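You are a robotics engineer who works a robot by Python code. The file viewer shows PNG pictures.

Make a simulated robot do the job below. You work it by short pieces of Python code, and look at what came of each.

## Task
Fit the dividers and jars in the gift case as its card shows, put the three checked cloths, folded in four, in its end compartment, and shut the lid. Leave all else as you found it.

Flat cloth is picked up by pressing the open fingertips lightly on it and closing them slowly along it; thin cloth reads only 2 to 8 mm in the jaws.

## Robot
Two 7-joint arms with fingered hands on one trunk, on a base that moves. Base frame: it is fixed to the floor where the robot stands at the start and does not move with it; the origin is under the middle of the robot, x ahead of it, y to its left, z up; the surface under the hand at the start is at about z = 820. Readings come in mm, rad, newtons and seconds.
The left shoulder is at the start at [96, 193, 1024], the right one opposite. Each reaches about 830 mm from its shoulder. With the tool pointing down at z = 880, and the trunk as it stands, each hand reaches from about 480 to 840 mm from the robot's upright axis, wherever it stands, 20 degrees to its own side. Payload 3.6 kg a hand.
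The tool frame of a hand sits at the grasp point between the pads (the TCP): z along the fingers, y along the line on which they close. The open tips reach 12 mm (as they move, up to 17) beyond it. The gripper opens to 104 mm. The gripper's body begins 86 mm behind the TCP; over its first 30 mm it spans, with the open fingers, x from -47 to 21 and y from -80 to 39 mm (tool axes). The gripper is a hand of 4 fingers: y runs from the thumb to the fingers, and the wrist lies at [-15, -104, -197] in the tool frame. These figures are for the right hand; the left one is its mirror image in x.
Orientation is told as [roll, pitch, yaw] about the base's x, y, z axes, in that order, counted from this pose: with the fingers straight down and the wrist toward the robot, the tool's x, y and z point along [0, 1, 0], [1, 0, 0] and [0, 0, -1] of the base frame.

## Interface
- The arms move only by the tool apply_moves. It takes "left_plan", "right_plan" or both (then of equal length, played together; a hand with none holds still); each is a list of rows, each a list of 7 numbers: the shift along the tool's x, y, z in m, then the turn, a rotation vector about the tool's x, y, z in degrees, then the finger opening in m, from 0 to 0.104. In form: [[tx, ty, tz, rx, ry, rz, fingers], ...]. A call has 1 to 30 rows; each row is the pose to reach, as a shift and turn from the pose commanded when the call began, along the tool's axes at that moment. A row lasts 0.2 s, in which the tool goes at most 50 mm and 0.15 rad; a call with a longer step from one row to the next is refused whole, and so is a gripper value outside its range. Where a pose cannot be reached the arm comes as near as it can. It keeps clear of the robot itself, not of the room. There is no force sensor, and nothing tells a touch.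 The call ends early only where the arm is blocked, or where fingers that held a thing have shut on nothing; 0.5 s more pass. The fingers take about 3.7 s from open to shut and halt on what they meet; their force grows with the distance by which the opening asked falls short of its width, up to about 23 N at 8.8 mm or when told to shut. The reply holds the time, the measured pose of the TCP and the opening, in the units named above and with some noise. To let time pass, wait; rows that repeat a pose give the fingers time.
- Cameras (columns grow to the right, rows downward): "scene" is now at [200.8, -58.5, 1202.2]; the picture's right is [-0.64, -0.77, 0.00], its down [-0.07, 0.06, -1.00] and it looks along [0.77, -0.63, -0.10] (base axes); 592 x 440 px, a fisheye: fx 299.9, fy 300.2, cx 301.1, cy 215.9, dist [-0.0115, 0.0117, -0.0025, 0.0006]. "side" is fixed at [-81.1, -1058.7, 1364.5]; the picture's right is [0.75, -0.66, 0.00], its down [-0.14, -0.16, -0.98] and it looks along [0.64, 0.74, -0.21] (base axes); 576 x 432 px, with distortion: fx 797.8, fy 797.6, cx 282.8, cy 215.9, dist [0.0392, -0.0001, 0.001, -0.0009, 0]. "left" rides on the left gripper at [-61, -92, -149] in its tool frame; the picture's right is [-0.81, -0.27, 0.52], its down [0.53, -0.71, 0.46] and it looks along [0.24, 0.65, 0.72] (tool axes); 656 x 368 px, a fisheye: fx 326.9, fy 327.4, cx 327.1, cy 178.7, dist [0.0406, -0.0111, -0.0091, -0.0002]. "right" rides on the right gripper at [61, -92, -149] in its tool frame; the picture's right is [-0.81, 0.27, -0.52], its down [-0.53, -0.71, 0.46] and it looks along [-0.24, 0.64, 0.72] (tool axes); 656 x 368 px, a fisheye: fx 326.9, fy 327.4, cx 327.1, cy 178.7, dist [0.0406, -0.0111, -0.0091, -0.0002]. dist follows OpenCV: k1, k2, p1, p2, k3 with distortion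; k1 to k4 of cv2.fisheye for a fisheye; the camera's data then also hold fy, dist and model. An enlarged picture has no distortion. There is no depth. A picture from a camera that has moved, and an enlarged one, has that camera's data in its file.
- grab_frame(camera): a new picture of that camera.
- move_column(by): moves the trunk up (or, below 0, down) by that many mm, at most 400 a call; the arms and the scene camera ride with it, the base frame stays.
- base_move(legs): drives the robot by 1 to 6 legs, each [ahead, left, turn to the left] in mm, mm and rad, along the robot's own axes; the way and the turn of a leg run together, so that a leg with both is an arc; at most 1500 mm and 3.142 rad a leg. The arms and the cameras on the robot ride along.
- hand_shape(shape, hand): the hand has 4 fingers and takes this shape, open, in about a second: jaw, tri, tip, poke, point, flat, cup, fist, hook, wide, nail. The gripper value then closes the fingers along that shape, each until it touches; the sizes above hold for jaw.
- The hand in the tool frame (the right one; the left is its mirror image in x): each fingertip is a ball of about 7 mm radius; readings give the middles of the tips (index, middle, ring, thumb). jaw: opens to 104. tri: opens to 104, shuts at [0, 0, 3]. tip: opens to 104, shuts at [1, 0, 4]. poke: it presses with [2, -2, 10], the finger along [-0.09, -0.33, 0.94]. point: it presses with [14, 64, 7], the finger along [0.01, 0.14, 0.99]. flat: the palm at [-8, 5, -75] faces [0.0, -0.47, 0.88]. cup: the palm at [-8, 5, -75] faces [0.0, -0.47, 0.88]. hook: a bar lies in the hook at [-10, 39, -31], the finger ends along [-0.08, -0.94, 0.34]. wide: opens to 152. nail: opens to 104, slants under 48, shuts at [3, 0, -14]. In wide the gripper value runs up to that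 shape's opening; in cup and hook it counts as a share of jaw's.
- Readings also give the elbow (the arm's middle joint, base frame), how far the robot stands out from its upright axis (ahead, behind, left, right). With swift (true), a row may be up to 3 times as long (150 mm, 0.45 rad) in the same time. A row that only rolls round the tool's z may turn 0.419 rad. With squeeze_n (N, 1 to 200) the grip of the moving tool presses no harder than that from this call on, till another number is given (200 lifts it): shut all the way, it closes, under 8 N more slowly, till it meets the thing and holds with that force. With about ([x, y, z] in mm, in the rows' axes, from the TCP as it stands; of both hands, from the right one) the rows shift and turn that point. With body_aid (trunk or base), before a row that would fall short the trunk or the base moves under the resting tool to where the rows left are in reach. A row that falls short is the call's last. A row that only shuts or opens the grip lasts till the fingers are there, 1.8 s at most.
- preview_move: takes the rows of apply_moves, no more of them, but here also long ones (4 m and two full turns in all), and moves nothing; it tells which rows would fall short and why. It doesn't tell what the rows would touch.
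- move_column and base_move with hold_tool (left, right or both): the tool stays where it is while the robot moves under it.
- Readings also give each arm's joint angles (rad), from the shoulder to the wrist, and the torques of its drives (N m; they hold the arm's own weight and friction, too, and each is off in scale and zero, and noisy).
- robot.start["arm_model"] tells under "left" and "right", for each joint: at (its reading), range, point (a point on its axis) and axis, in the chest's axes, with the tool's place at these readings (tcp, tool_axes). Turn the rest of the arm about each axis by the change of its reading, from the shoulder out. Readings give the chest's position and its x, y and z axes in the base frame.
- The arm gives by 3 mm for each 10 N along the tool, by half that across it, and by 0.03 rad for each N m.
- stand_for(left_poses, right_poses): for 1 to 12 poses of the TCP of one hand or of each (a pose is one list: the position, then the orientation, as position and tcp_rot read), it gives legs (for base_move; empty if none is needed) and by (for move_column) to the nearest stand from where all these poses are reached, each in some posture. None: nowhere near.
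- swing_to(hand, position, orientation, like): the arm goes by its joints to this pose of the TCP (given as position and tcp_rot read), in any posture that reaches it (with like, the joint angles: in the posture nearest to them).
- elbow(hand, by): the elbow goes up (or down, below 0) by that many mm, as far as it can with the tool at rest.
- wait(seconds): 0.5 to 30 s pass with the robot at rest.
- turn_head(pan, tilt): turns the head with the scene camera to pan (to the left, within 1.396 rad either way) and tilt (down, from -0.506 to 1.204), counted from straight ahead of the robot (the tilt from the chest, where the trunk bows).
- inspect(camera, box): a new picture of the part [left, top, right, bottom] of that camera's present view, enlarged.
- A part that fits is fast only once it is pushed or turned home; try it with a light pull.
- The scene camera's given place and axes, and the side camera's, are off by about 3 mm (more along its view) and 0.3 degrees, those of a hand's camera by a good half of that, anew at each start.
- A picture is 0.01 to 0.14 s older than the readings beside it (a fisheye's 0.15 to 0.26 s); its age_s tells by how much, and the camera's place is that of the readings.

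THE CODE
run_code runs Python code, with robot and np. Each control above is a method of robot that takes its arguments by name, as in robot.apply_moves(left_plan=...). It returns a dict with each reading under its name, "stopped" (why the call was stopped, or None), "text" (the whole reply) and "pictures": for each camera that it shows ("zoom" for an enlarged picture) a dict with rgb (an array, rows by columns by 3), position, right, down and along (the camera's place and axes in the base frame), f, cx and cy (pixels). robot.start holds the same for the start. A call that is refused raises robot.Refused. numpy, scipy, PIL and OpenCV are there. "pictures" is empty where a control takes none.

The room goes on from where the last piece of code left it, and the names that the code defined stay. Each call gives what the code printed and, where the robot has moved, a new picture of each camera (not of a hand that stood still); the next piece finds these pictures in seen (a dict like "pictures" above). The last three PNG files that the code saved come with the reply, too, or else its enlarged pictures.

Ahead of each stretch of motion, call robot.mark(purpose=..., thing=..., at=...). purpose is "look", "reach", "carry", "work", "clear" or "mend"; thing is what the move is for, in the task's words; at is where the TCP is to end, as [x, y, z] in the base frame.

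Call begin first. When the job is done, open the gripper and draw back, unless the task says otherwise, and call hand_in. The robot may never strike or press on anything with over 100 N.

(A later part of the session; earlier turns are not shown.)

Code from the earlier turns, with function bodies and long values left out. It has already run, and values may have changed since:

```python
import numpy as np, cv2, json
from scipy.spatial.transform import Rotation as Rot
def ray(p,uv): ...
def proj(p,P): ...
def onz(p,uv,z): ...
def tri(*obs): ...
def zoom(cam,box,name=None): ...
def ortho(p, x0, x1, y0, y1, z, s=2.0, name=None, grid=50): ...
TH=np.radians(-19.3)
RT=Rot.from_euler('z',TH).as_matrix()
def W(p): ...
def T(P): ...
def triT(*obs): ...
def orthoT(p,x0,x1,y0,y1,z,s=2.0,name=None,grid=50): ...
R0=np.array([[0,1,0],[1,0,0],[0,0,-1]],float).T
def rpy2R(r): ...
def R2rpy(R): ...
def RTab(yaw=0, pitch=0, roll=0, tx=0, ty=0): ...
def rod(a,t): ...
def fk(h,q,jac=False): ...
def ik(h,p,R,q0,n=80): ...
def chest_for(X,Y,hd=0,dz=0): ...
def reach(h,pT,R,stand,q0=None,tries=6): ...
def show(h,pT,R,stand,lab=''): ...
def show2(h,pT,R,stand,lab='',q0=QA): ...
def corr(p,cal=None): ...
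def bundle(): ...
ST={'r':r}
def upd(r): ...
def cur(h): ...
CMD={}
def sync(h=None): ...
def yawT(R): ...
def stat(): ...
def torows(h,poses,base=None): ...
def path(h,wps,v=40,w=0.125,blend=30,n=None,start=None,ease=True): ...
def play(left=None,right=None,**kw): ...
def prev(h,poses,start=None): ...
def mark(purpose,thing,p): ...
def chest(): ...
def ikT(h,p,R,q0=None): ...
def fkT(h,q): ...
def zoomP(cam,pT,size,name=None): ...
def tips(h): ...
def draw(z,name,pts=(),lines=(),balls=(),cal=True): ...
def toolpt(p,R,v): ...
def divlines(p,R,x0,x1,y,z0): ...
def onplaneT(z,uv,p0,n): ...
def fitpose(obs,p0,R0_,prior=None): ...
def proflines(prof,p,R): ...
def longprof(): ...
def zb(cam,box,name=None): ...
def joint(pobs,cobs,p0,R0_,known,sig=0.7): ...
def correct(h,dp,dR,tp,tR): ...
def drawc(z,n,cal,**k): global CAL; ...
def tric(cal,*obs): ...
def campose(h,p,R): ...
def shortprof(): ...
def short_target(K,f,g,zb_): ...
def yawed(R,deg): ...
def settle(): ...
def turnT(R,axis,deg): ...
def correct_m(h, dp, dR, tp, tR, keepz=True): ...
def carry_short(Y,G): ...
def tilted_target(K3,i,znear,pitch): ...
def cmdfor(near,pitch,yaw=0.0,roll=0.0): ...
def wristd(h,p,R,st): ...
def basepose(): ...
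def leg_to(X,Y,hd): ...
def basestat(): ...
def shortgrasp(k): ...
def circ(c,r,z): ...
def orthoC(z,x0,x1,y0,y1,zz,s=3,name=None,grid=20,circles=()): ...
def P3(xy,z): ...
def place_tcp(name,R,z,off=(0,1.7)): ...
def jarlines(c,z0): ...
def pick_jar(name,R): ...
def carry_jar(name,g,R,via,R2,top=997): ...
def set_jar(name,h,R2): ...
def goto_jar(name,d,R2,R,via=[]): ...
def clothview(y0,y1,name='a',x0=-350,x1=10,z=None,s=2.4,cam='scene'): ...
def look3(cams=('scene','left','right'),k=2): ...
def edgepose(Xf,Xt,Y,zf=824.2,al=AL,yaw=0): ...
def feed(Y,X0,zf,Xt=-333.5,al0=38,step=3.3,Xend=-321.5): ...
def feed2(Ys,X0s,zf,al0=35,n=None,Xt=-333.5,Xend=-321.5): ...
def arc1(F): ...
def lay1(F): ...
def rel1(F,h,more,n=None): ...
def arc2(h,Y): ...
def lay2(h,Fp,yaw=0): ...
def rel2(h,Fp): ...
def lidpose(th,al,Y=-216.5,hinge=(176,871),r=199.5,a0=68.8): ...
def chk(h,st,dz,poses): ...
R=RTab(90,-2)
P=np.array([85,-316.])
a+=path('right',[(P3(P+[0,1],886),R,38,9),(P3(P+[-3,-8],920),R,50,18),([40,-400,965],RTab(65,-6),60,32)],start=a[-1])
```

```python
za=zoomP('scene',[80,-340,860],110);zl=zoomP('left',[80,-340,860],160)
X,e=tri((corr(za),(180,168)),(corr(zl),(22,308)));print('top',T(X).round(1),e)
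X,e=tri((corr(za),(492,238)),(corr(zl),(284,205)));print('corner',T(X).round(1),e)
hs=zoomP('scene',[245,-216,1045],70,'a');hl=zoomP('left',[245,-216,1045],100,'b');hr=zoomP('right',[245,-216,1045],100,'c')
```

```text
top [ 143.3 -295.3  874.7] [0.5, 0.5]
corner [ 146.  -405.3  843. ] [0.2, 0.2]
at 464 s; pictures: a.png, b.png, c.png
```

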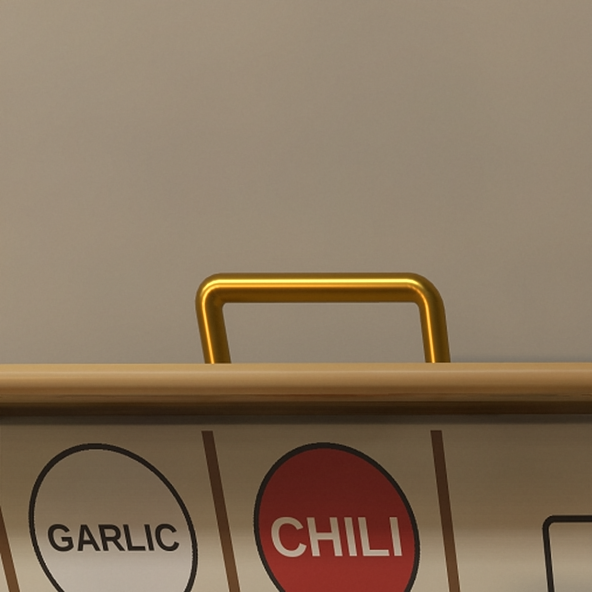

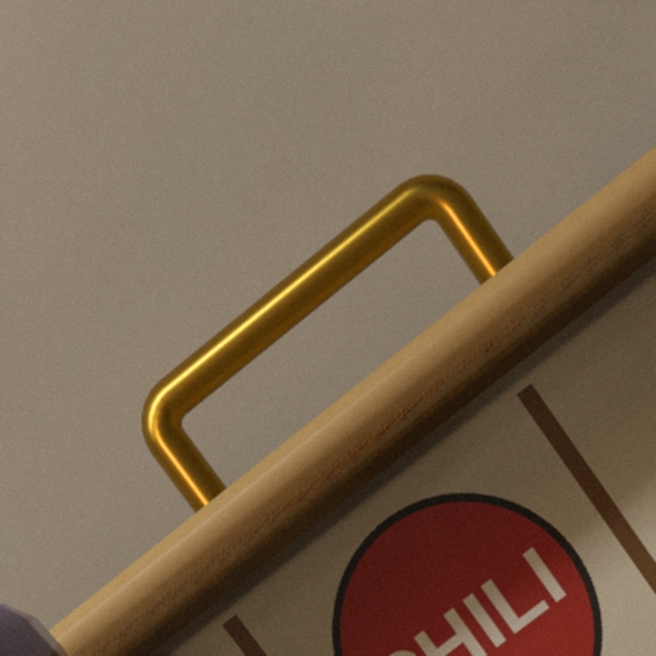

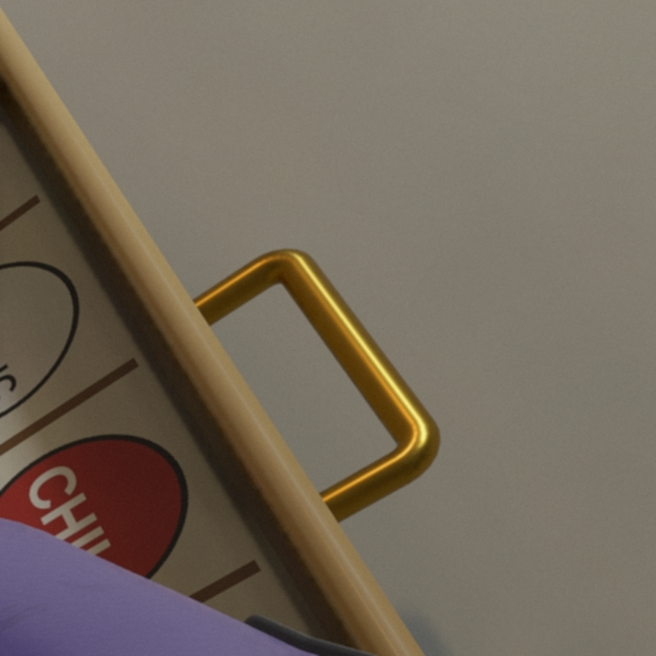

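```python
for lab,us,ul,ur in(('L corner',(208,287),(155,415),(287,264)),('R corner',(430,287),(428,190),(426,445)),('L leg',(217,360),(209,498),(207,311)),('R leg',(438,360),(497,268),(334,509))):
    X,e=tri((corr(hs),us),(corr(hl),ul),(corr(hr),ur));print(lab,T(X).round(1),e)
X,e=tri((corr(za),(309,128)),(corr(zl),(70,226)));print('hinge a',T(X).round(1),e)
X,e=tri((corr(za),(418,127)),(corr(zl),(153,174)));print('hinge b',T(X).round(1),e)
X,e=tri((corr(za),(574,136)),(corr(zl),(279,98)));print('case BR',T(X).round(1),e)
z1=zoomP('side',[215,-430,960],190,'a');z2=zoomP('scene',[225,-425,1035],60,'b');z3=zoomP('left',[225,-425,1035],80,'c')
```

```text
L corner [ 252.2 -182.5 1057.1] [1.4, 0.7, 2.1]
R corner [ 251.3 -250.9 1057.7] [1.6, 1.1, 1.5]
L leg [ 246.8 -181.4 1038.7] [0.7, 1.2, 1.9]
R leg [ 246.4 -252.4 1038.5] [0.7, 1.5, 2.2]
hinge a [ 175.2 -338.2  872.7] [0.4, 0.4]
hinge b [ 175.4 -378.1  871.8] [0.4, 0.4]
case BR [ 176.  -436.1  867.5] [0.3, 0.3]
at 464 s; pictures: a.png, b.png, c.png
```

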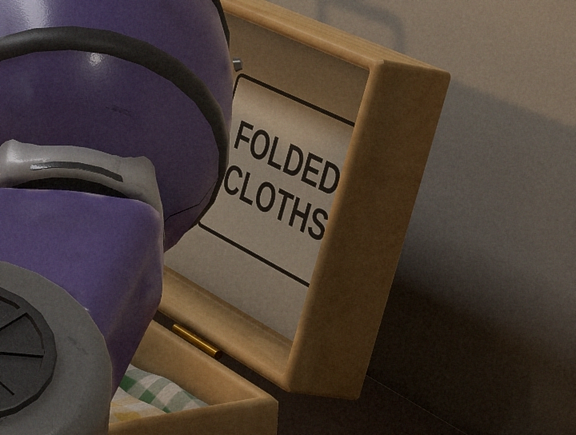

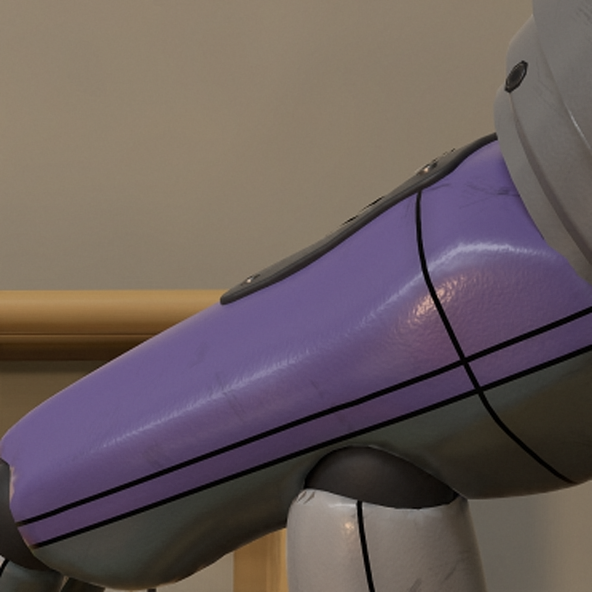

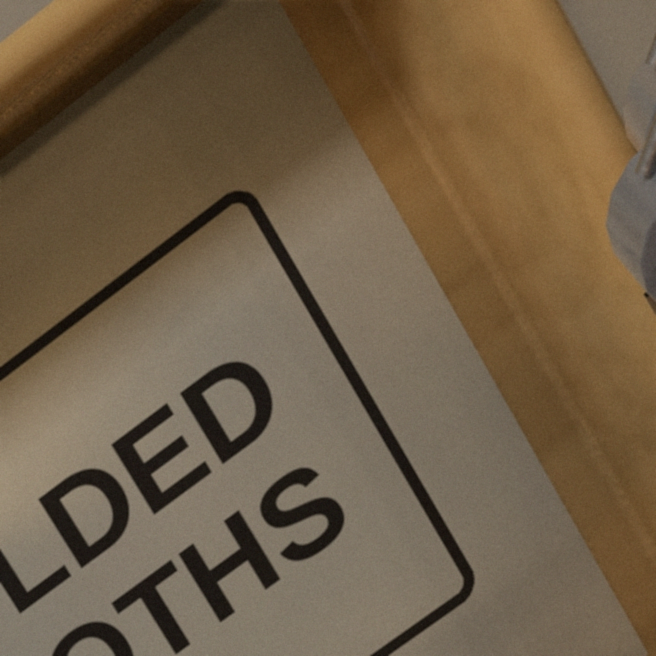

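```python
def lidpose(th,al,Y=-216.7,hinge=(175.3,872),r=200.5,a0=67.6):
    a=np.radians(a0+th);return np.array([hinge[0]+r*np.cos(a),Y,hinge[1]+r*np.sin(a)]),RTab(0,-al)
b,h0=basepose();st=(*T(b)[:2],np.degrees(h0-TH))
for s,dz in((st,80),(st,130),((-590,-390,0),100)):
    print(s,dz);chk('left',s,dz,[lidpose(t,al) for t,al in((0,12),(25,20),(50,30),(75,40),(90,45),(105.5,50))])
print(robot.start['text'][:1500])
```

```text
(np.float64(-541.489826871791), np.float64(-390.6102665516906), np.float64(-0.3326270948643479)) 80
   [252.0, -217.0, 1057.0] err 0.0 [2.4, 0.42, -1.48, 0.89, 1.19, -1.05, 0.55] [-153.0, -98.0, 1161.0]
   [166.0, -217.0, 1072.0] err 0.0 [2.44, 0.76, -1.52, 1.6, 0.96, -1.13, 0.97] [-204.0, -6.0, 1160.0]
   [82.0, -217.0, 1050.0] err 0.1 [2.38, 1.0, -1.55, 2.12, 0.64, -1.22, 1.31] [-252.0, 47.0, 1137.0]
   [16.0, -217.0, 994.0] err 0.0 [2.19, 1.14, -1.66, 2.47, 0.13, -1.33, 1.58] [-285.0, 71.0, 1097.0]
   [-10.0, -217.0, 948.0] err 11.4 [2.12, 1.13, -1.9, 2.48, -0.26, -1.38, 1.77] [-285.0, 70.0, 1079.0]
   [-24.0, -217.0, 896.0] err 0.0 [1.94, 1.09, -2.01, 2.45, -0.6, -1.48, 1.87] [-285.0, 65.0, 1046.0]
(np.float64(-541.489826871791), np.float64(-390.6102665516906), np.float64(-0.3326270948643479)) 130
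   [252.0, -217.0, 1057.0] err 0.1 [2.32, 0.46, -1.51, 0.97, 1.13, -0.98, 0.63] [-154.0, -87.0, 1187.0]
   [166.0, -217.0, 1072.0] err 0.0 [2.35, 0.78, -1.55, 1.65, 0.86, -1.08, 1.05] [-204.0, -0.0, 1187.0]
   [82.0, -217.0, 1050.0] err 0.1 [2.26, 1.01, -1.58, 2.15, 0.48, -1.19, 1.38] [-252.0, 49.0, 1164.0]
   [16.0, -217.0, 994.0] err 0.1 [2.03, 1.12, -1.7, 2.43, -0.06, -1.32, 1.64] [-284.0, 69.0, 1122.0]
   [-10.0, -217.0, 948.0] err 0.0 [1.86, 1.12, -1.8, 2.44, -0.43, -1.38, 1.77] [-293.0, 68.0, 1091.0]
   [-24.0, -217.0, 896.0] err 0.0 [1.69, 1.06, -1.89, 2.33, -0.75, -1.44, 1.91] [-294.0, 59.0, 1057.0]
(-590, -390, 0) 100
   [252.0, -217.0, 1057.0] err 11.0 [2.38, 0.16, -1.58, 0.34, 1.43, -0.89, 0.24] [-186.0, -220.0, 1175.0]
   [166.0, -217.0, 1072.0] err 0.0 [2.51, 0.63, -1.75, 1.35, 1.05, -0.92, 0.95] [-236.0, -37.0, 1199.0]
   [82.0, -217.0, 1050.0] err 0.2 [2.5, 0.89, -1.8, 1.93, 0.61, -1.04, 1.39] [-283.0, 27.0, 1181.0]
   [16.0, -217.0, 994.0] err 0.1 [2.32, 1.03, -1.87, 2.27, 0.08, -1.21, 1.69] [-310.0, 56.0, 1135.0]
   [-10.0, -217.0, 948.0] err 0.0 [2.15, 1.04, -1.94, 2.33, -0.25, -1.31, 1.83] [-314.0, 58.0, 1103.0]
   [-24.0, -217.0, 896.0] err 0.3 [1.98, 1.0, -2.02, 2.26, -0.56, -1.39, 1.96] [-311.0, 51.0, 1067.0]
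time_s: 0.0
left_position: [450.1, 77.1, 1141.6]
left_tcp_rot: [0.0, 0.002, 0.002]
left_grip_width: 103.7
left_shape: jaw
left_fingertips: [[-5.8, 58.6, 2.7], [11.4, 59.9, 4.1], [27.8, 60.1, 0.3], [-0.1, -59.3, 1.8]]
left_joint angles: [2.864, 0.586, -1.253, 1.82, 1.66, -1.881, 1.25]
left_joint torques: [16.01, -0.93, 5.3, -4.91, -0.83, 0.23, 0.07]
left_elbow: [309.0, 342.0, 1198.0]
right_position: [392.3, -284.6, 1144.7]
right_tcp_rot: [0.0, 0.0, 0.0]
right_grip_width: 103.7
right_shape: jaw
right_fingertips: [[5.4, 57.9, 3.4], [-11.2, 58.5, 3.9], [-28.0, 59.2, 0.1], [-0.6, -59.2, 1.5]]
right_joint angles: [0.878, 2.149, 0.557, 1.944, 2.089, -1.452, 0.618]
right_joint torques: [3.63, 8.01, 4.37, -3.85, -0.31, 0.61, 0.06]
right_elbow: [77.0, -445.0, 1208.0]
trunk travel left (down, up): [-251.0, 285.0]
robot x, y, heading: [2.4, 2.8, -0.005]
stands out: [530.0, 290.0, 410.0, 520.0]
chest position: [79.8, -0.0, 1035.6]
chest axes: [[0.8018, 0.0, -0.5976], [0.0, 1.0, 0.0], [0.5976, 0.0, 0.8018]]
head pan, tilt: [-0.689, 0.096]
at 464 s; pictures: none, as the robot has not moved
```

```python
def rpy_of(R): return Rot.from_matrix(R@R0.T).as_euler('xyz').tolist()
print(rpy_of(cur('left')[1]),ST['r']['left_tcp_rot'])
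AR=((0,12),(25,20),(50,28),(75,36),(90,42),(105.5,48))
P=[lidpose(t,al) for t,al in AR]+[(np.array([-60,-216.7,915.]),RTab(0,-45))]
r=robot.stand_for(left_poses=[[*W(p).tolist(),*rpy_of(R)] for p,R in P]);print(r['text'])
for s in ((-535,-270,0),(-540,-300,0),(-520,-230,0),(-556,-330,0)):
    print(s);chk('left',s,0,P)
```

```text
[0.0020000000000000018, -0.3819999999999999, -0.41899999999999993] [0.002, -0.382, -0.419]
legs: [[75.0, 0.0, 0.0]]
by: 200.0
(-535, -270, 0)
   [252.0, -217.0, 1057.0] err 0.1 [2.55, 0.01, -1.48, 0.45, 1.26, -1.15, 0.49] [-146.0, -104.0, 1130.0]
   [166.0, -217.0, 1072.0] err 0.1 [2.62, 0.41, -1.55, 1.39, 1.07, -1.27, 1.05] [-167.0, 21.0, 1144.0]
   [82.0, -217.0, 1050.0] err 0.1 [2.65, 0.59, -1.59, 1.93, 0.88, -1.41, 1.41] [-190.0, 72.0, 1140.0]
   [16.0, -217.0, 994.0] err 0.0 [2.59, 0.64, -1.69, 2.33, 0.6, -1.61, 1.71] [-190.0, 86.0, 1119.0]
   [-10.0, -217.0, 948.0] err 0.0 [2.5, 0.6, -1.83, 2.48, 0.32, -1.77, 1.87] [-175.0, 76.0, 1093.0]
   [-24.0, -217.0, 896.0] err 3.9 [2.39, 0.49, -2.07, 2.48, 0.02, -1.94, 2.01] [-154.0, 48.0, 1062.0]
   [-60.0, -217.0, 915.0] err 31.9 [2.94, 0.03, -2.33, 2.48, 0.67, -1.79, 2.65] [-192.0, -88.0, 1216.0]
(-540, -300, 0)
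   [252.0, -217.0, 1057.0] err 0.1 [2.54, 0.07, -1.47, 0.48, 1.26, -1.14, 0.45] [-149.0, -115.0, 1129.0]
   [166.0, -217.0, 1072.0] err 0.1 [2.61, 0.48, -1.54, 1.4, 1.08, -1.25, 1.0] [-177.0, 11.0, 1138.0]
   [82.0, -217.0, 1050.0] err 0.0 [2.63, 0.68, -1.57, 1.95, 0.88, -1.38, 1.35] [-205.0, 65.0, 1130.0]
   [16.0, -217.0, 994.0] err 0.0 [2.56, 0.76, -1.67, 2.35, 0.58, -1.55, 1.64] [-212.0, 86.0, 1105.0]
   [-10.0, -217.0, 948.0] err 5.9 [2.52, 0.71, -1.87, 2.48, 0.31, -1.68, 1.84] [-199.0, 75.0, 1094.0]
   [-24.0, -217.0, 896.0] err 12.8 [2.48, 0.55, -2.19, 2.48, 0.01, -1.86, 2.08] [-172.0, 37.0, 1081.0]
   [-60.0, -217.0, 915.0] err 43.6 [2.9, 0.15, -2.37, 2.48, 0.58, -1.79, 2.57] [-190.0, -80.0, 1205.0]
(-520, -230, 0)
   [252.0, -217.0, 1057.0] err 0.2 [2.56, -0.02, -1.51, 0.54, 1.23, -1.18, 0.61] [-132.0, -73.0, 1132.0]
   [166.0, -217.0, 1072.0] err 0.1 [2.65, 0.33, -1.57, 1.4, 1.07, -1.31, 1.13] [-148.0, 37.0, 1152.0]
   [82.0, -217.0, 1050.0] err 0.0 [2.68, 0.48, -1.61, 1.92, 0.9, -1.47, 1.49] [-165.0, 80.0, 1154.0]
   [16.0, -217.0, 994.0] err 0.0 [2.63, 0.49, -1.71, 2.3, 0.65, -1.69, 1.81] [-159.0, 83.0, 1139.0]
   [-10.0, -217.0, 948.0] err 0.0 [2.55, 0.41, -1.86, 2.44, 0.42, -1.87, 1.99] [-142.0, 62.0, 1116.0]
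   [-24.0, -217.0, 896.0] err 0.0 [2.65, 0.16, -2.24, 2.46, 0.35, -1.98, 2.41] [-135.0, -10.0, 1140.0]
   [-60.0, -217.0, 915.0] err 18.0 [2.94, -0.07, -2.23, 2.48, 0.76, -1.85, 2.69] [-181.0, -82.0, 1216.0]
(-556, -330, 0)
   [252.0, -217.0, 1057.0] err 3.8 [2.55, -0.04, -1.43, 0.14, 1.33, -1.07, 0.21] [-166.0, -163.0, 1128.0]
   [166.0, -217.0, 1072.0] err 65.6 [2.64, -0.1, -1.45, 0.06, 1.37, -1.27, 0.16] [-182.0, -196.0, 1156.0]
   [82.0, -217.0, 1050.0] err 142.5 [2.68, -0.13, -1.54, 0.06, 1.43, -1.45, 0.19] [-189.0, -208.0, 1163.0]
   [16.0, -217.0, 994.0] err 217.8 [2.63, -0.22, -1.71, 0.06, 1.48, -1.56, 0.29] [-186.0, -232.0, 1142.0]
   [-10.0, -217.0, 948.0] err 258.2 [2.53, -0.36, -1.97, 0.06, 1.47, -1.57, 0.55] [-188.0, -273.0, 1101.0]
   [-24.0, -217.0, 896.0] err 287.3 [2.38, -0.37, -1.57, 0.06, 0.93, -1.52, 0.68] [-184.0, -278.0, 1069.0]
   [-60.0, -217.0, 915.0] err 300.6 [2.46, -0.37, -1.57, 0.06, 1.05, -1.66, 0.58] [-189.0, -278.0, 1093.0]
at 464 s; pictures: scene, side
```

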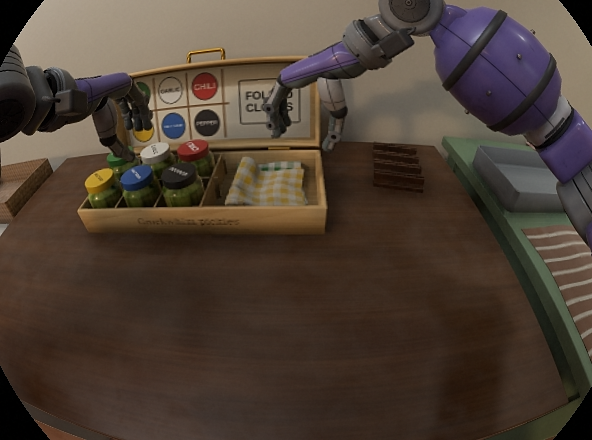

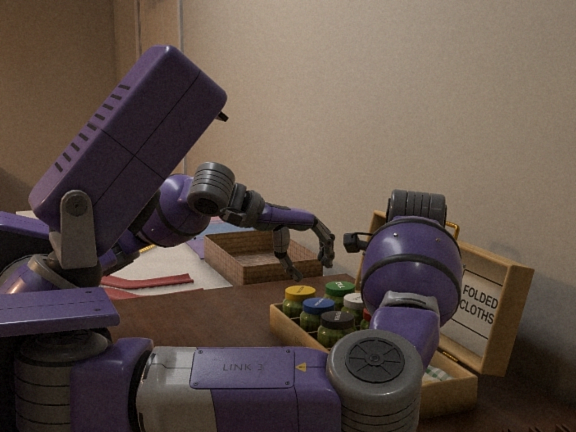

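```python
def barpose(th,al,g,back=0,side=0):
    p,R=lidpose(th,al);Rt=RT.T@R
    return (p+(2.5-back)*Rt[:,2]+side*Rt[:,1],R,g)
pre=barpose(0,15,28,back=24,side=4)
print(pre[0],wristd('left',pre[0],pre[1],st),wristd('left',*barpose(0,15,28,side=4)[:2],st))
L=path('left',[([95,-200,1078],RTab(0,-22),28,36),([205,-216.7,1094],RTab(0,-19),28,32),(pre[0],pre[1],28,16)])
Rr=path('right',[([-20,-590,962],RTab(25,-12),70,30)],n=len(L))
print(robot.preview_move(left_plan=torows('left',L),right_plan=torows('right',Rr))['text'][:120])
mark('reach','lid handle',barpose(0,15,0)[0])
play(left=L,right=Rr);settle();stat();print(np.round(tips('left'),1).tolist())
hs=zoomP('scene',[245,-216,1065],70,'a');hl=zoomP('left',[250,-216,1060],130,'b');hd_=zoomP('side',[245,-216,1065],90,'c')
```

```text
[ 250.  -216.7 1079.2] 585.5597234616583 583.1417081168736
every row is in reach
left fingertips at the last pose, as now bent (base frame): [[1057.0, -234.0, 1082.0], [1062.0, -2
left T [ 250.  -216.5 1078.9] rpy [ -0.1 -15.2  -0.1] grip 29.0 err [ 0.   0.2 -0.3] q [2.4, 0.28, -0.94, 0.7, 0.84, -1.26, 0.31] elbow [-146.1 -138.  1098. ]
right T [ -19.7 -590.   962.5] rpy [ -0.1 -12.   24.9] grip 65.9 err [0.3 0.  0.5] q [2.08, 1.21, -1.02, 2.17, 1.35, -1.2, 0.54] elbow [-315.3 -868.  1022. ]
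t 466.9 chest [-461.9 -391.  1037. ]
[[270.5, -222.7, 1079.6], [271.1, -205.7, 1081.0], [271.9, -190.5, 1084.5], [229.3, -217.0, 1070.7]]
at 467 s; pictures: scene, right, left, side, a.png, b.png, c.png
```

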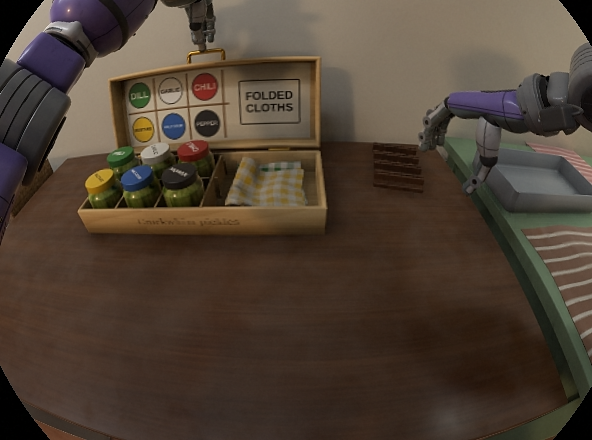

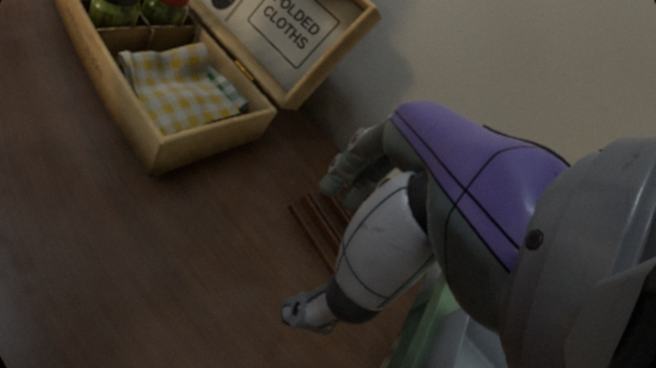

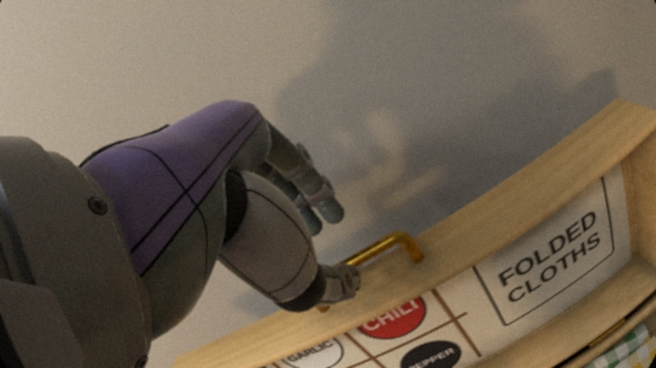

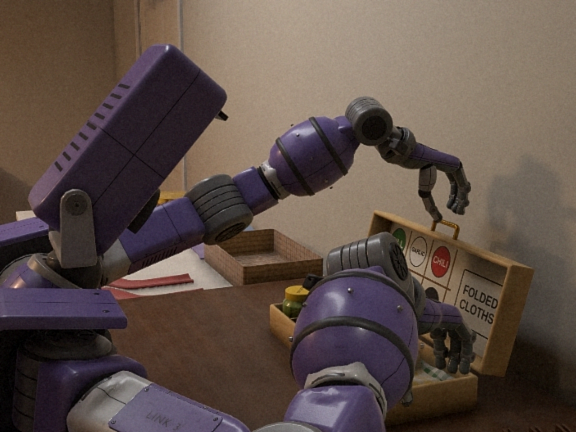

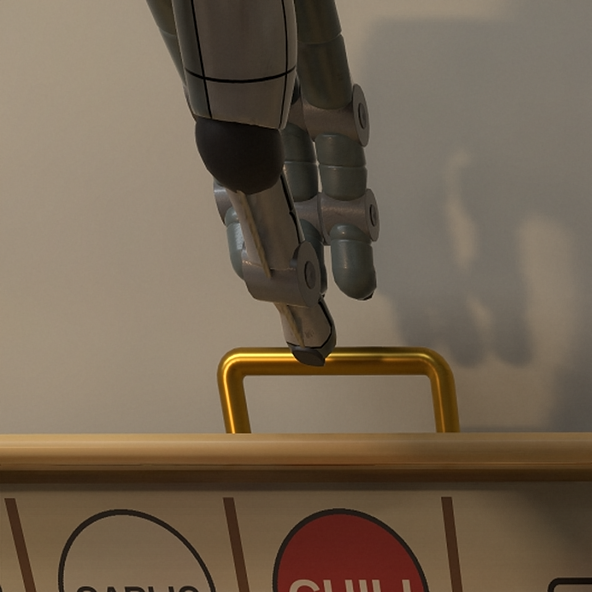

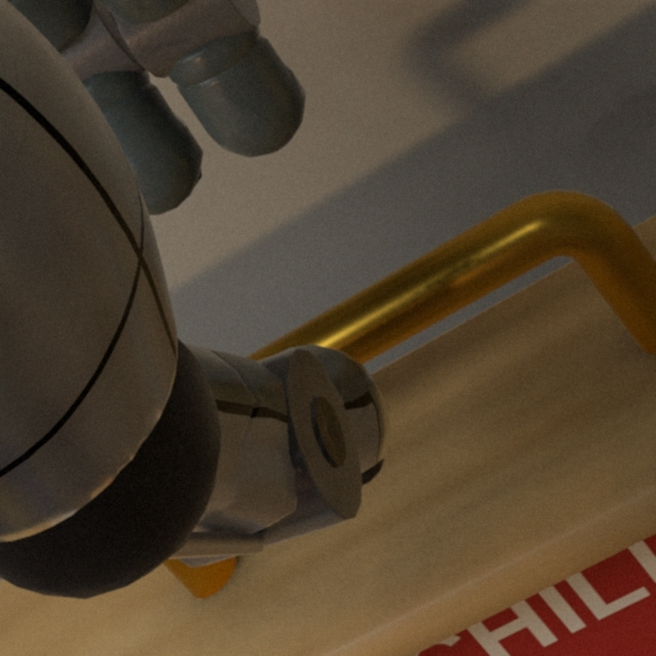

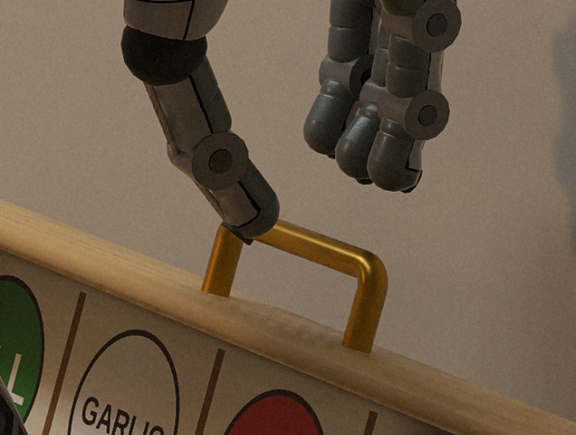

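```python
X,e=tri((corr(hs),(440,362)),(corr(hl),(566,219)),(corr(hd_),(372,265)));print(T(X).round(1),e)
draw(hl,'b',lines=[[[251.7,y,1057.4] for y in np.linspace(-182,-251,6)]])
```

```text
[ 247.9 -251.6 1058.4] [1.5, 1.9, 0.6]
at 467 s; pictures: b.png
```

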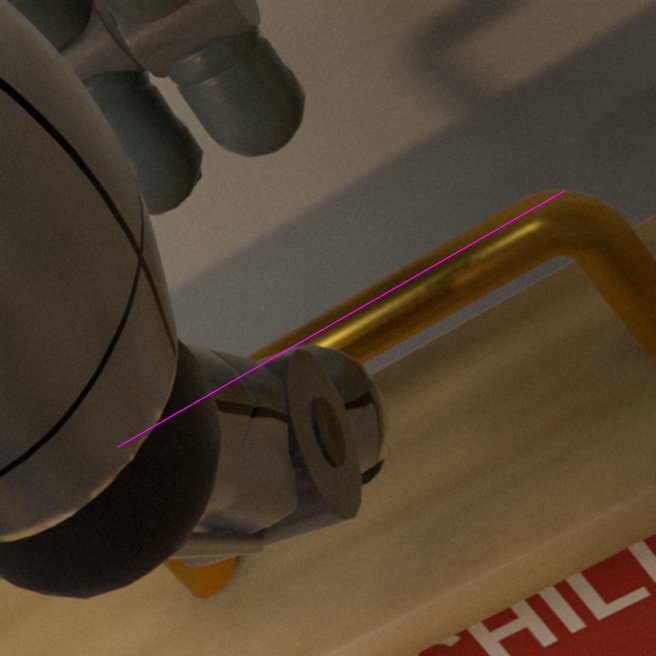

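```python
def lidpose(th,al,Y=-224,hinge=(175.3,872),r=199.5,a0=68.3):
    a=np.radians(a0+th);return np.array([hinge[0]+r*np.cos(a),Y,hinge[1]+r*np.sin(a)]),RTab(0,-al)
a=path('left',[(*barpose(0,15,26,back=12,side=4),8),(*barpose(0,15,24,back=0.5,side=3),6)])
a+=[barpose(0,15,18,side=1.5),barpose(0,15,12,side=0.5),barpose(0,15,0),barpose(0,15,0)]
play(left=a,squeeze_n=12);stat();print(np.round(tips('left'),1).tolist())
hl=zoomP('left',[250,-222,1057],130,'b');hd_=zoomP('side',[245,-216,1060],70,'c');hs=zoomP('scene',[245,-216,1060],60,'a')
```

```text
left T [ 248.7 -224.6 1053.7] rpy [ -0.1 -15.1  -0.1] grip 7.6 err [-1.  -0.6 -1.2] q [2.33, 0.31, -0.94, 0.81, 0.81, -1.27, 0.38] elbow [-144.  -128.8 1077. ]
right T [ -20.  -589.8  962.7] rpy [ -0.1 -12.   24.9] grip 65.9 err [0.  0.2 0.7] q [2.08, 1.21, -1.02, 2.17, 1.35, -1.2, 0.54] elbow [-315.3 -868.  1022. ]
t 469.8 chest [-462.2 -391.1 1037. ]
[[255.3, -229.7, 1054.1], [256.6, -213.5, 1053.5], [256.9, -197.8, 1054.8], [242.0, -224.1, 1051.6]]
at 470 s; pictures: scene, left, side, b.png, c.png, a.png
```

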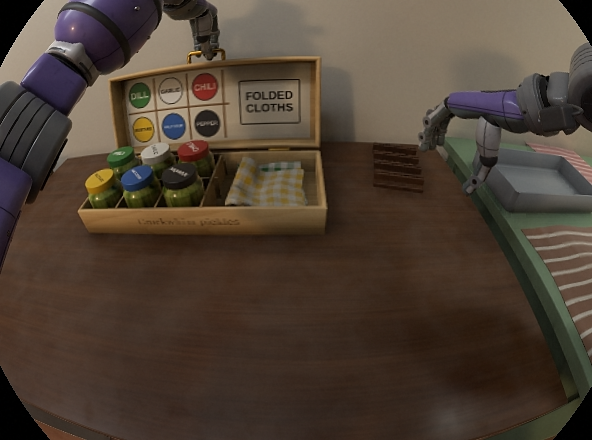

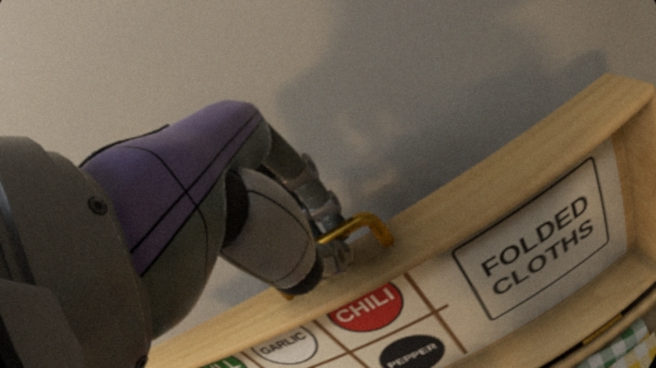

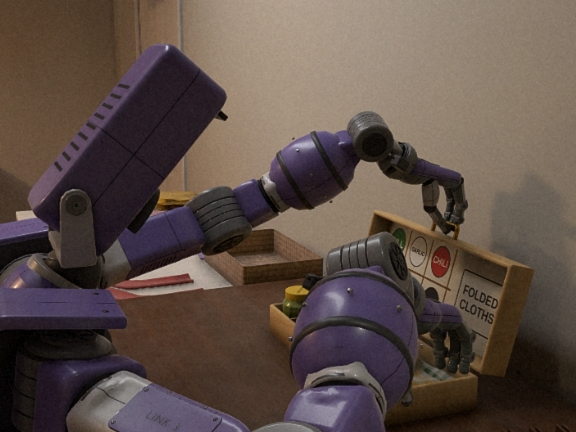

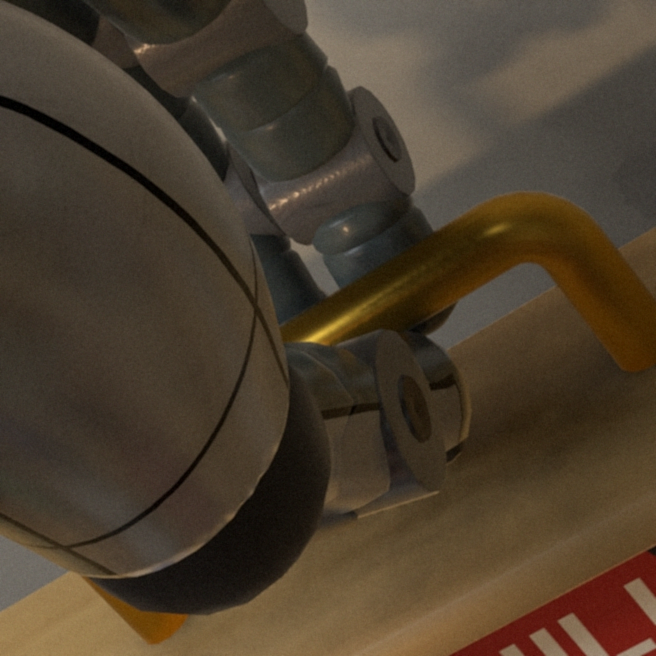

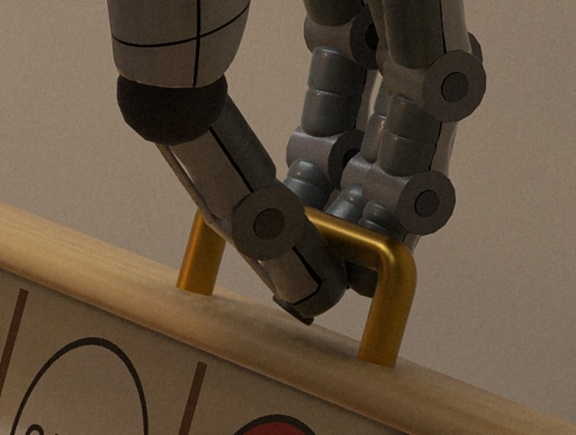

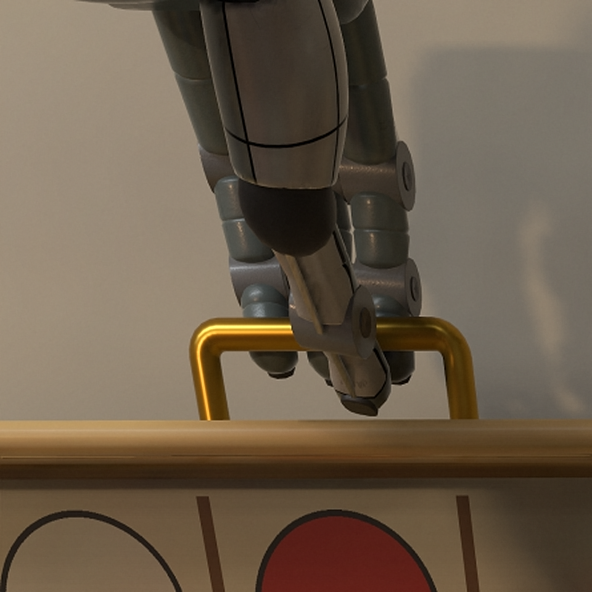

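```python
alf=lambda t: np.interp(t,[0,25,50,75,105.5],[15,20,29,39,52])
def swing(t0,t1,n):
    s=np.linspace(0,1,n+1)[1:];e=0.5-0.5*np.cos(np.pi*s);u=0.45*s+0.55*e
    return [barpose(t0+(t1-t0)*k,alf(t0+(t1-t0)*k),0) for k in u]
mark('work','lid',barpose(105.5,52,0)[0])
play(left=swing(0,52,14));stat();print(np.round(tips('left'),1).tolist())
p=lidpose(52,30)[0]
hl=zoomP('left',p,130,'b');hd_=zoomP('side',[120,-216,980],300,'c');hs=zoomP('scene',[90,-216,930],260,'a')
```

```text
left T [  77.2 -224.2 1041.2] rpy [  0.2 -29.5  -0.3] grip 4.2 err [ 1.3 -0.2 -0.9] q [2.05, 0.82, -0.89, 2.06, 0.69, -1.53, 0.94] elbow [-213.8   13.1 1007. ]
right T [ -19.1 -589.9  961.8] rpy [  0.  -11.9  24.9] grip 65.9 err [ 0.9  0.1 -0.2] q [2.08, 1.22, -1.02, 2.17, 1.35, -1.2, 0.54] elbow [-315.3 -868.  1022. ]
t 473.1 chest [-460.9 -391.  1036.6]
[[83.7, -229.2, 1042.2], [84.0, -213.2, 1042.1], [84.4, -197.4, 1044.1], [73.3, -225.5, 1037.5]]
at 473 s; pictures: scene, left, side, b.png, c.png, a.png
```

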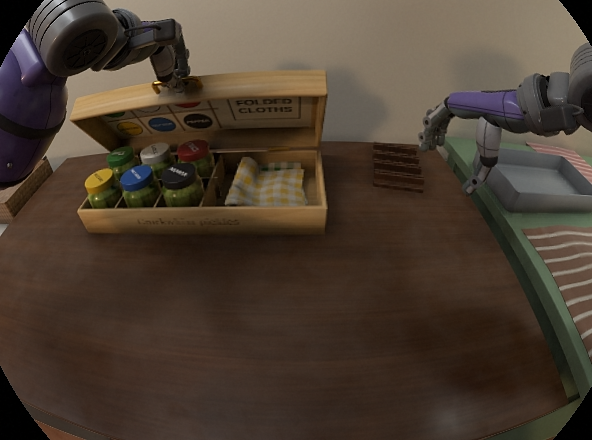

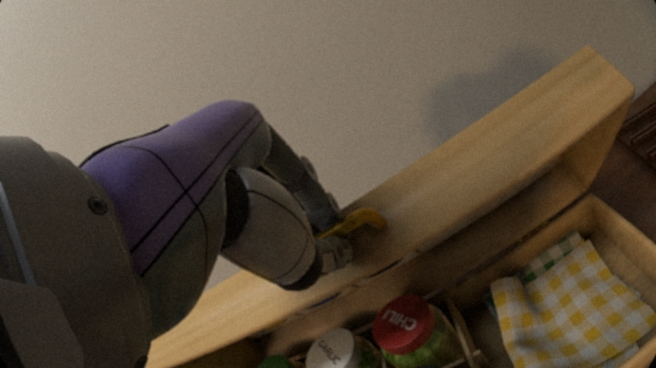

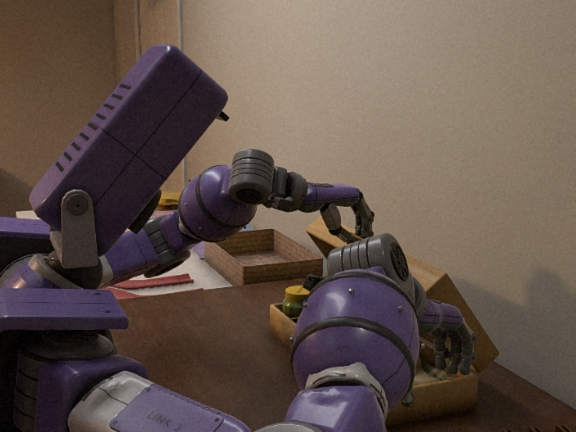

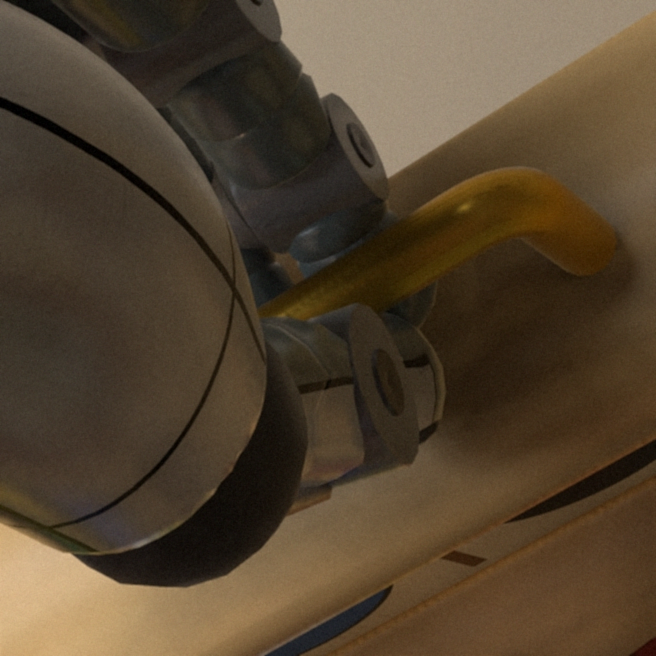

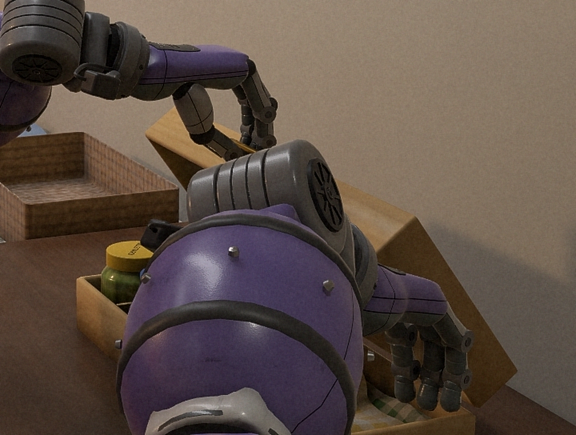

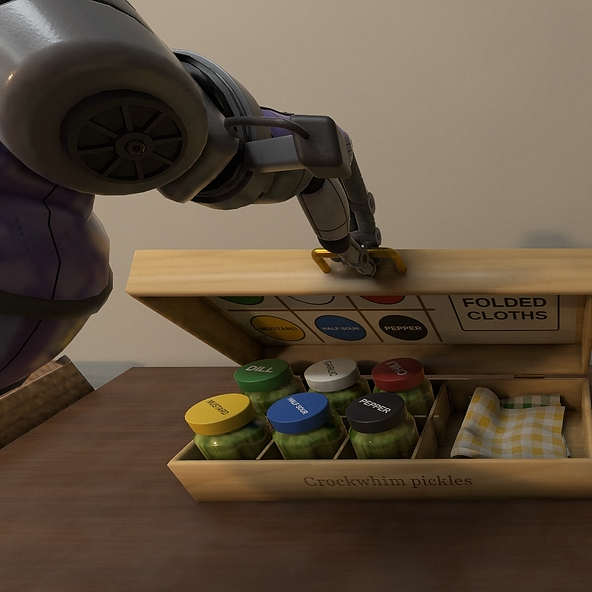

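```python
keep=CMD['left']
upd(robot.base_move(legs=[[-95,0,0]],hold_tool='left'));print(ST['r']['stopped']);sync();basestat()
print('drift',CMD['left'][0]-keep[0]);CMD['left']=(CMD['left'][0],CMD['left'][1],0)
stat();print(np.round(tips('left'),1).tolist())
r=robot.preview_move(left_plan=torows('left',swing(52,105.5,16)));print(r['text'][:400]);print([k for k in r])
hl=zoomP('left',p,130,'b')
```

```text
None
base T [-633.7 -390. ] hd -0.3
drift [2.9 0.3 0. ]
left T [  78.8 -223.7 1042.1] rpy [ -0.  -29.7  -0.2] grip 1.3 err [0. 0. 0.] q [2.09, 0.67, -0.95, 1.66, 0.64, -1.32, 0.79] elbow [-276.8  -24.9 1011. ]
right T [-112.3 -589.3  961.7] rpy [  0.  -11.9  24.9] grip 65.9 err [0. 0. 0.] q [2.08, 1.21, -1.02, 2.17, 1.35, -1.2, 0.54] elbow [-408.6 -867.8 1022. ]
t 475.6 chest [-553.9 -390.5 1036.1]
[[85.4, -229.6, 1042.1], [85.6, -212.8, 1043.0], [85.4, -196.0, 1045.2], [75.2, -225.0, 1038.0]]
every row is in reach
left fingertips at the last pose, as now bent (base frame): [[778.0, -144.0, 895.0], [784.0, -127.0, 895.0], [788.0, -111.0, 897.0], [773.0, -136.0, 887.0]]
['stopped', 'text', 'every row is in reach', 'left fingertips at the last pose, as now bent (base frame)', 'pictures']
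at 476 s; pictures: scene, right, side, b.png
```

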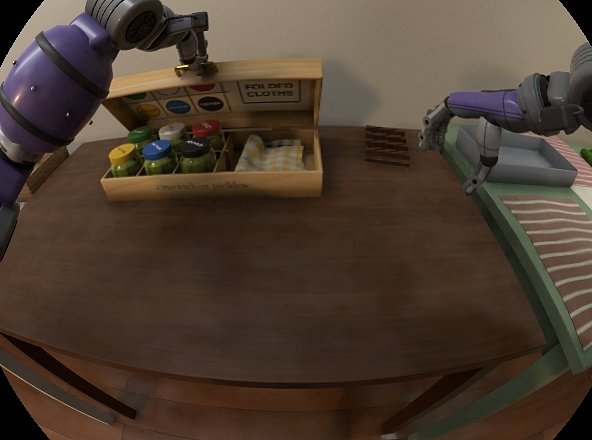

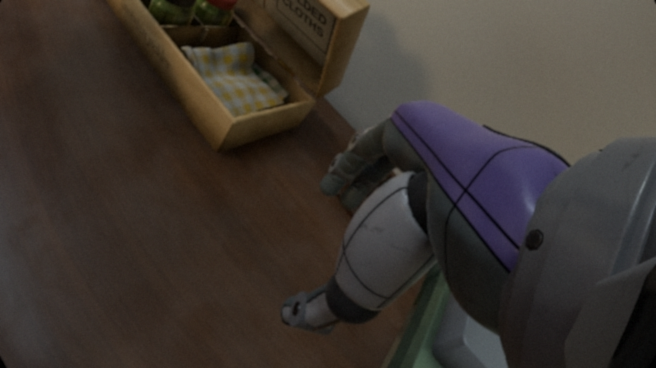

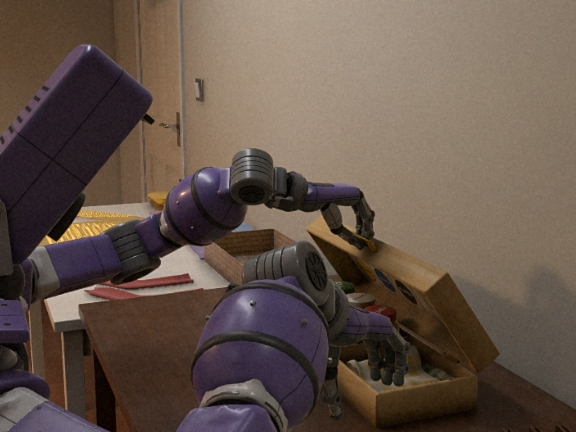

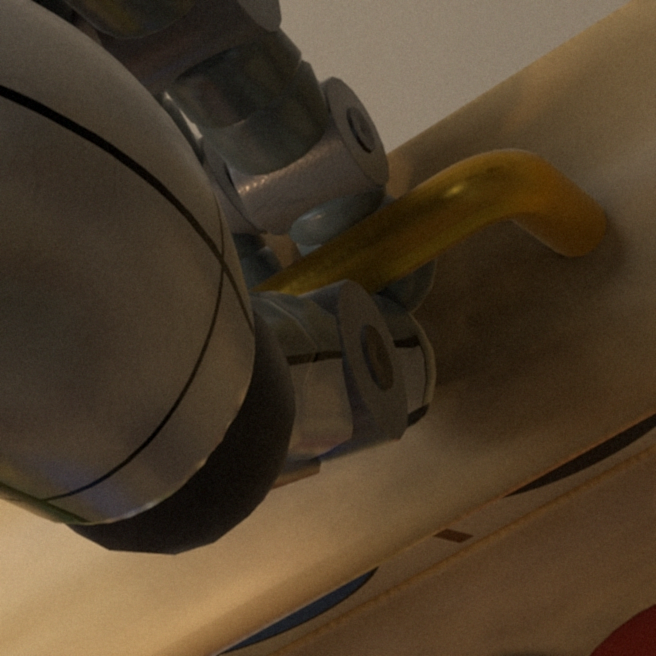

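```python
q=np.array(ST['r']['left_joint angles']);b,h0=basepose();st=(*T(b)[:2],np.degrees(h0-TH))
for t in(60,70,80,92,105.5):
    q,e,el,k=reach('left',*barpose(t,alf(t),0)[:2],st,q,1);print(t,np.round(q,2),el.round())
play(left=swing(52,91,11));stat();print(np.round(tips('left'),1).tolist())
p=lidpose(91,30)[0]
hl=zoomP('left',p,200,'b');hd_=zoomP('side',[60,-260,900],300,'c');hs=zoomP('right',[70,-380,890],160,'a')
```

```text
60 [ 2.   0.8 -0.9  1.8  0.6 -1.3  0.9] [-291.   -5.  994.]
70 [ 1.9  0.8 -0.9  2.   0.4 -1.3  1. ] [-311.   14.  974.]
80 [ 1.8  0.9 -1.   2.1  0.3 -1.3  1.1] [-332.   29.  954.]
92 [ 1.6  0.9 -1.   2.2  0.  -1.2  1.2] [-356.   40.  929.]
105.5 [ 1.5  1.  -1.1  2.3 -0.3 -1.2  1.4] [-380.   43.  900.]
left T [  -8.  -223.6  941.9] rpy [ -0.3 -45.9   0.2] grip 0.2 err [1.5 0.4 1.1] q [1.66, 0.94, -1.0, 2.24, 0.05, -1.24, 1.23] elbow [-355.3   38.8  931. ]
right T [-112.5 -589.3  961.3] rpy [  0.  -11.9  24.9] grip 65.9 err [-0.1  0.1 -0.4] q [2.08, 1.21, -1.02, 2.17, 1.35, -1.2, 0.54] elbow [-408.6 -867.8 1022. ]
t 478.1 chest [-553.9 -390.3 1035.9]
[[-2.1, -231.4, 943.7], [-1.2, -212.3, 942.5], [-2.7, -195.8, 946.6], [-9.4, -224.4, 938.1]]
at 478 s; pictures: scene, left, side, b.png, c.png, a.png
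```

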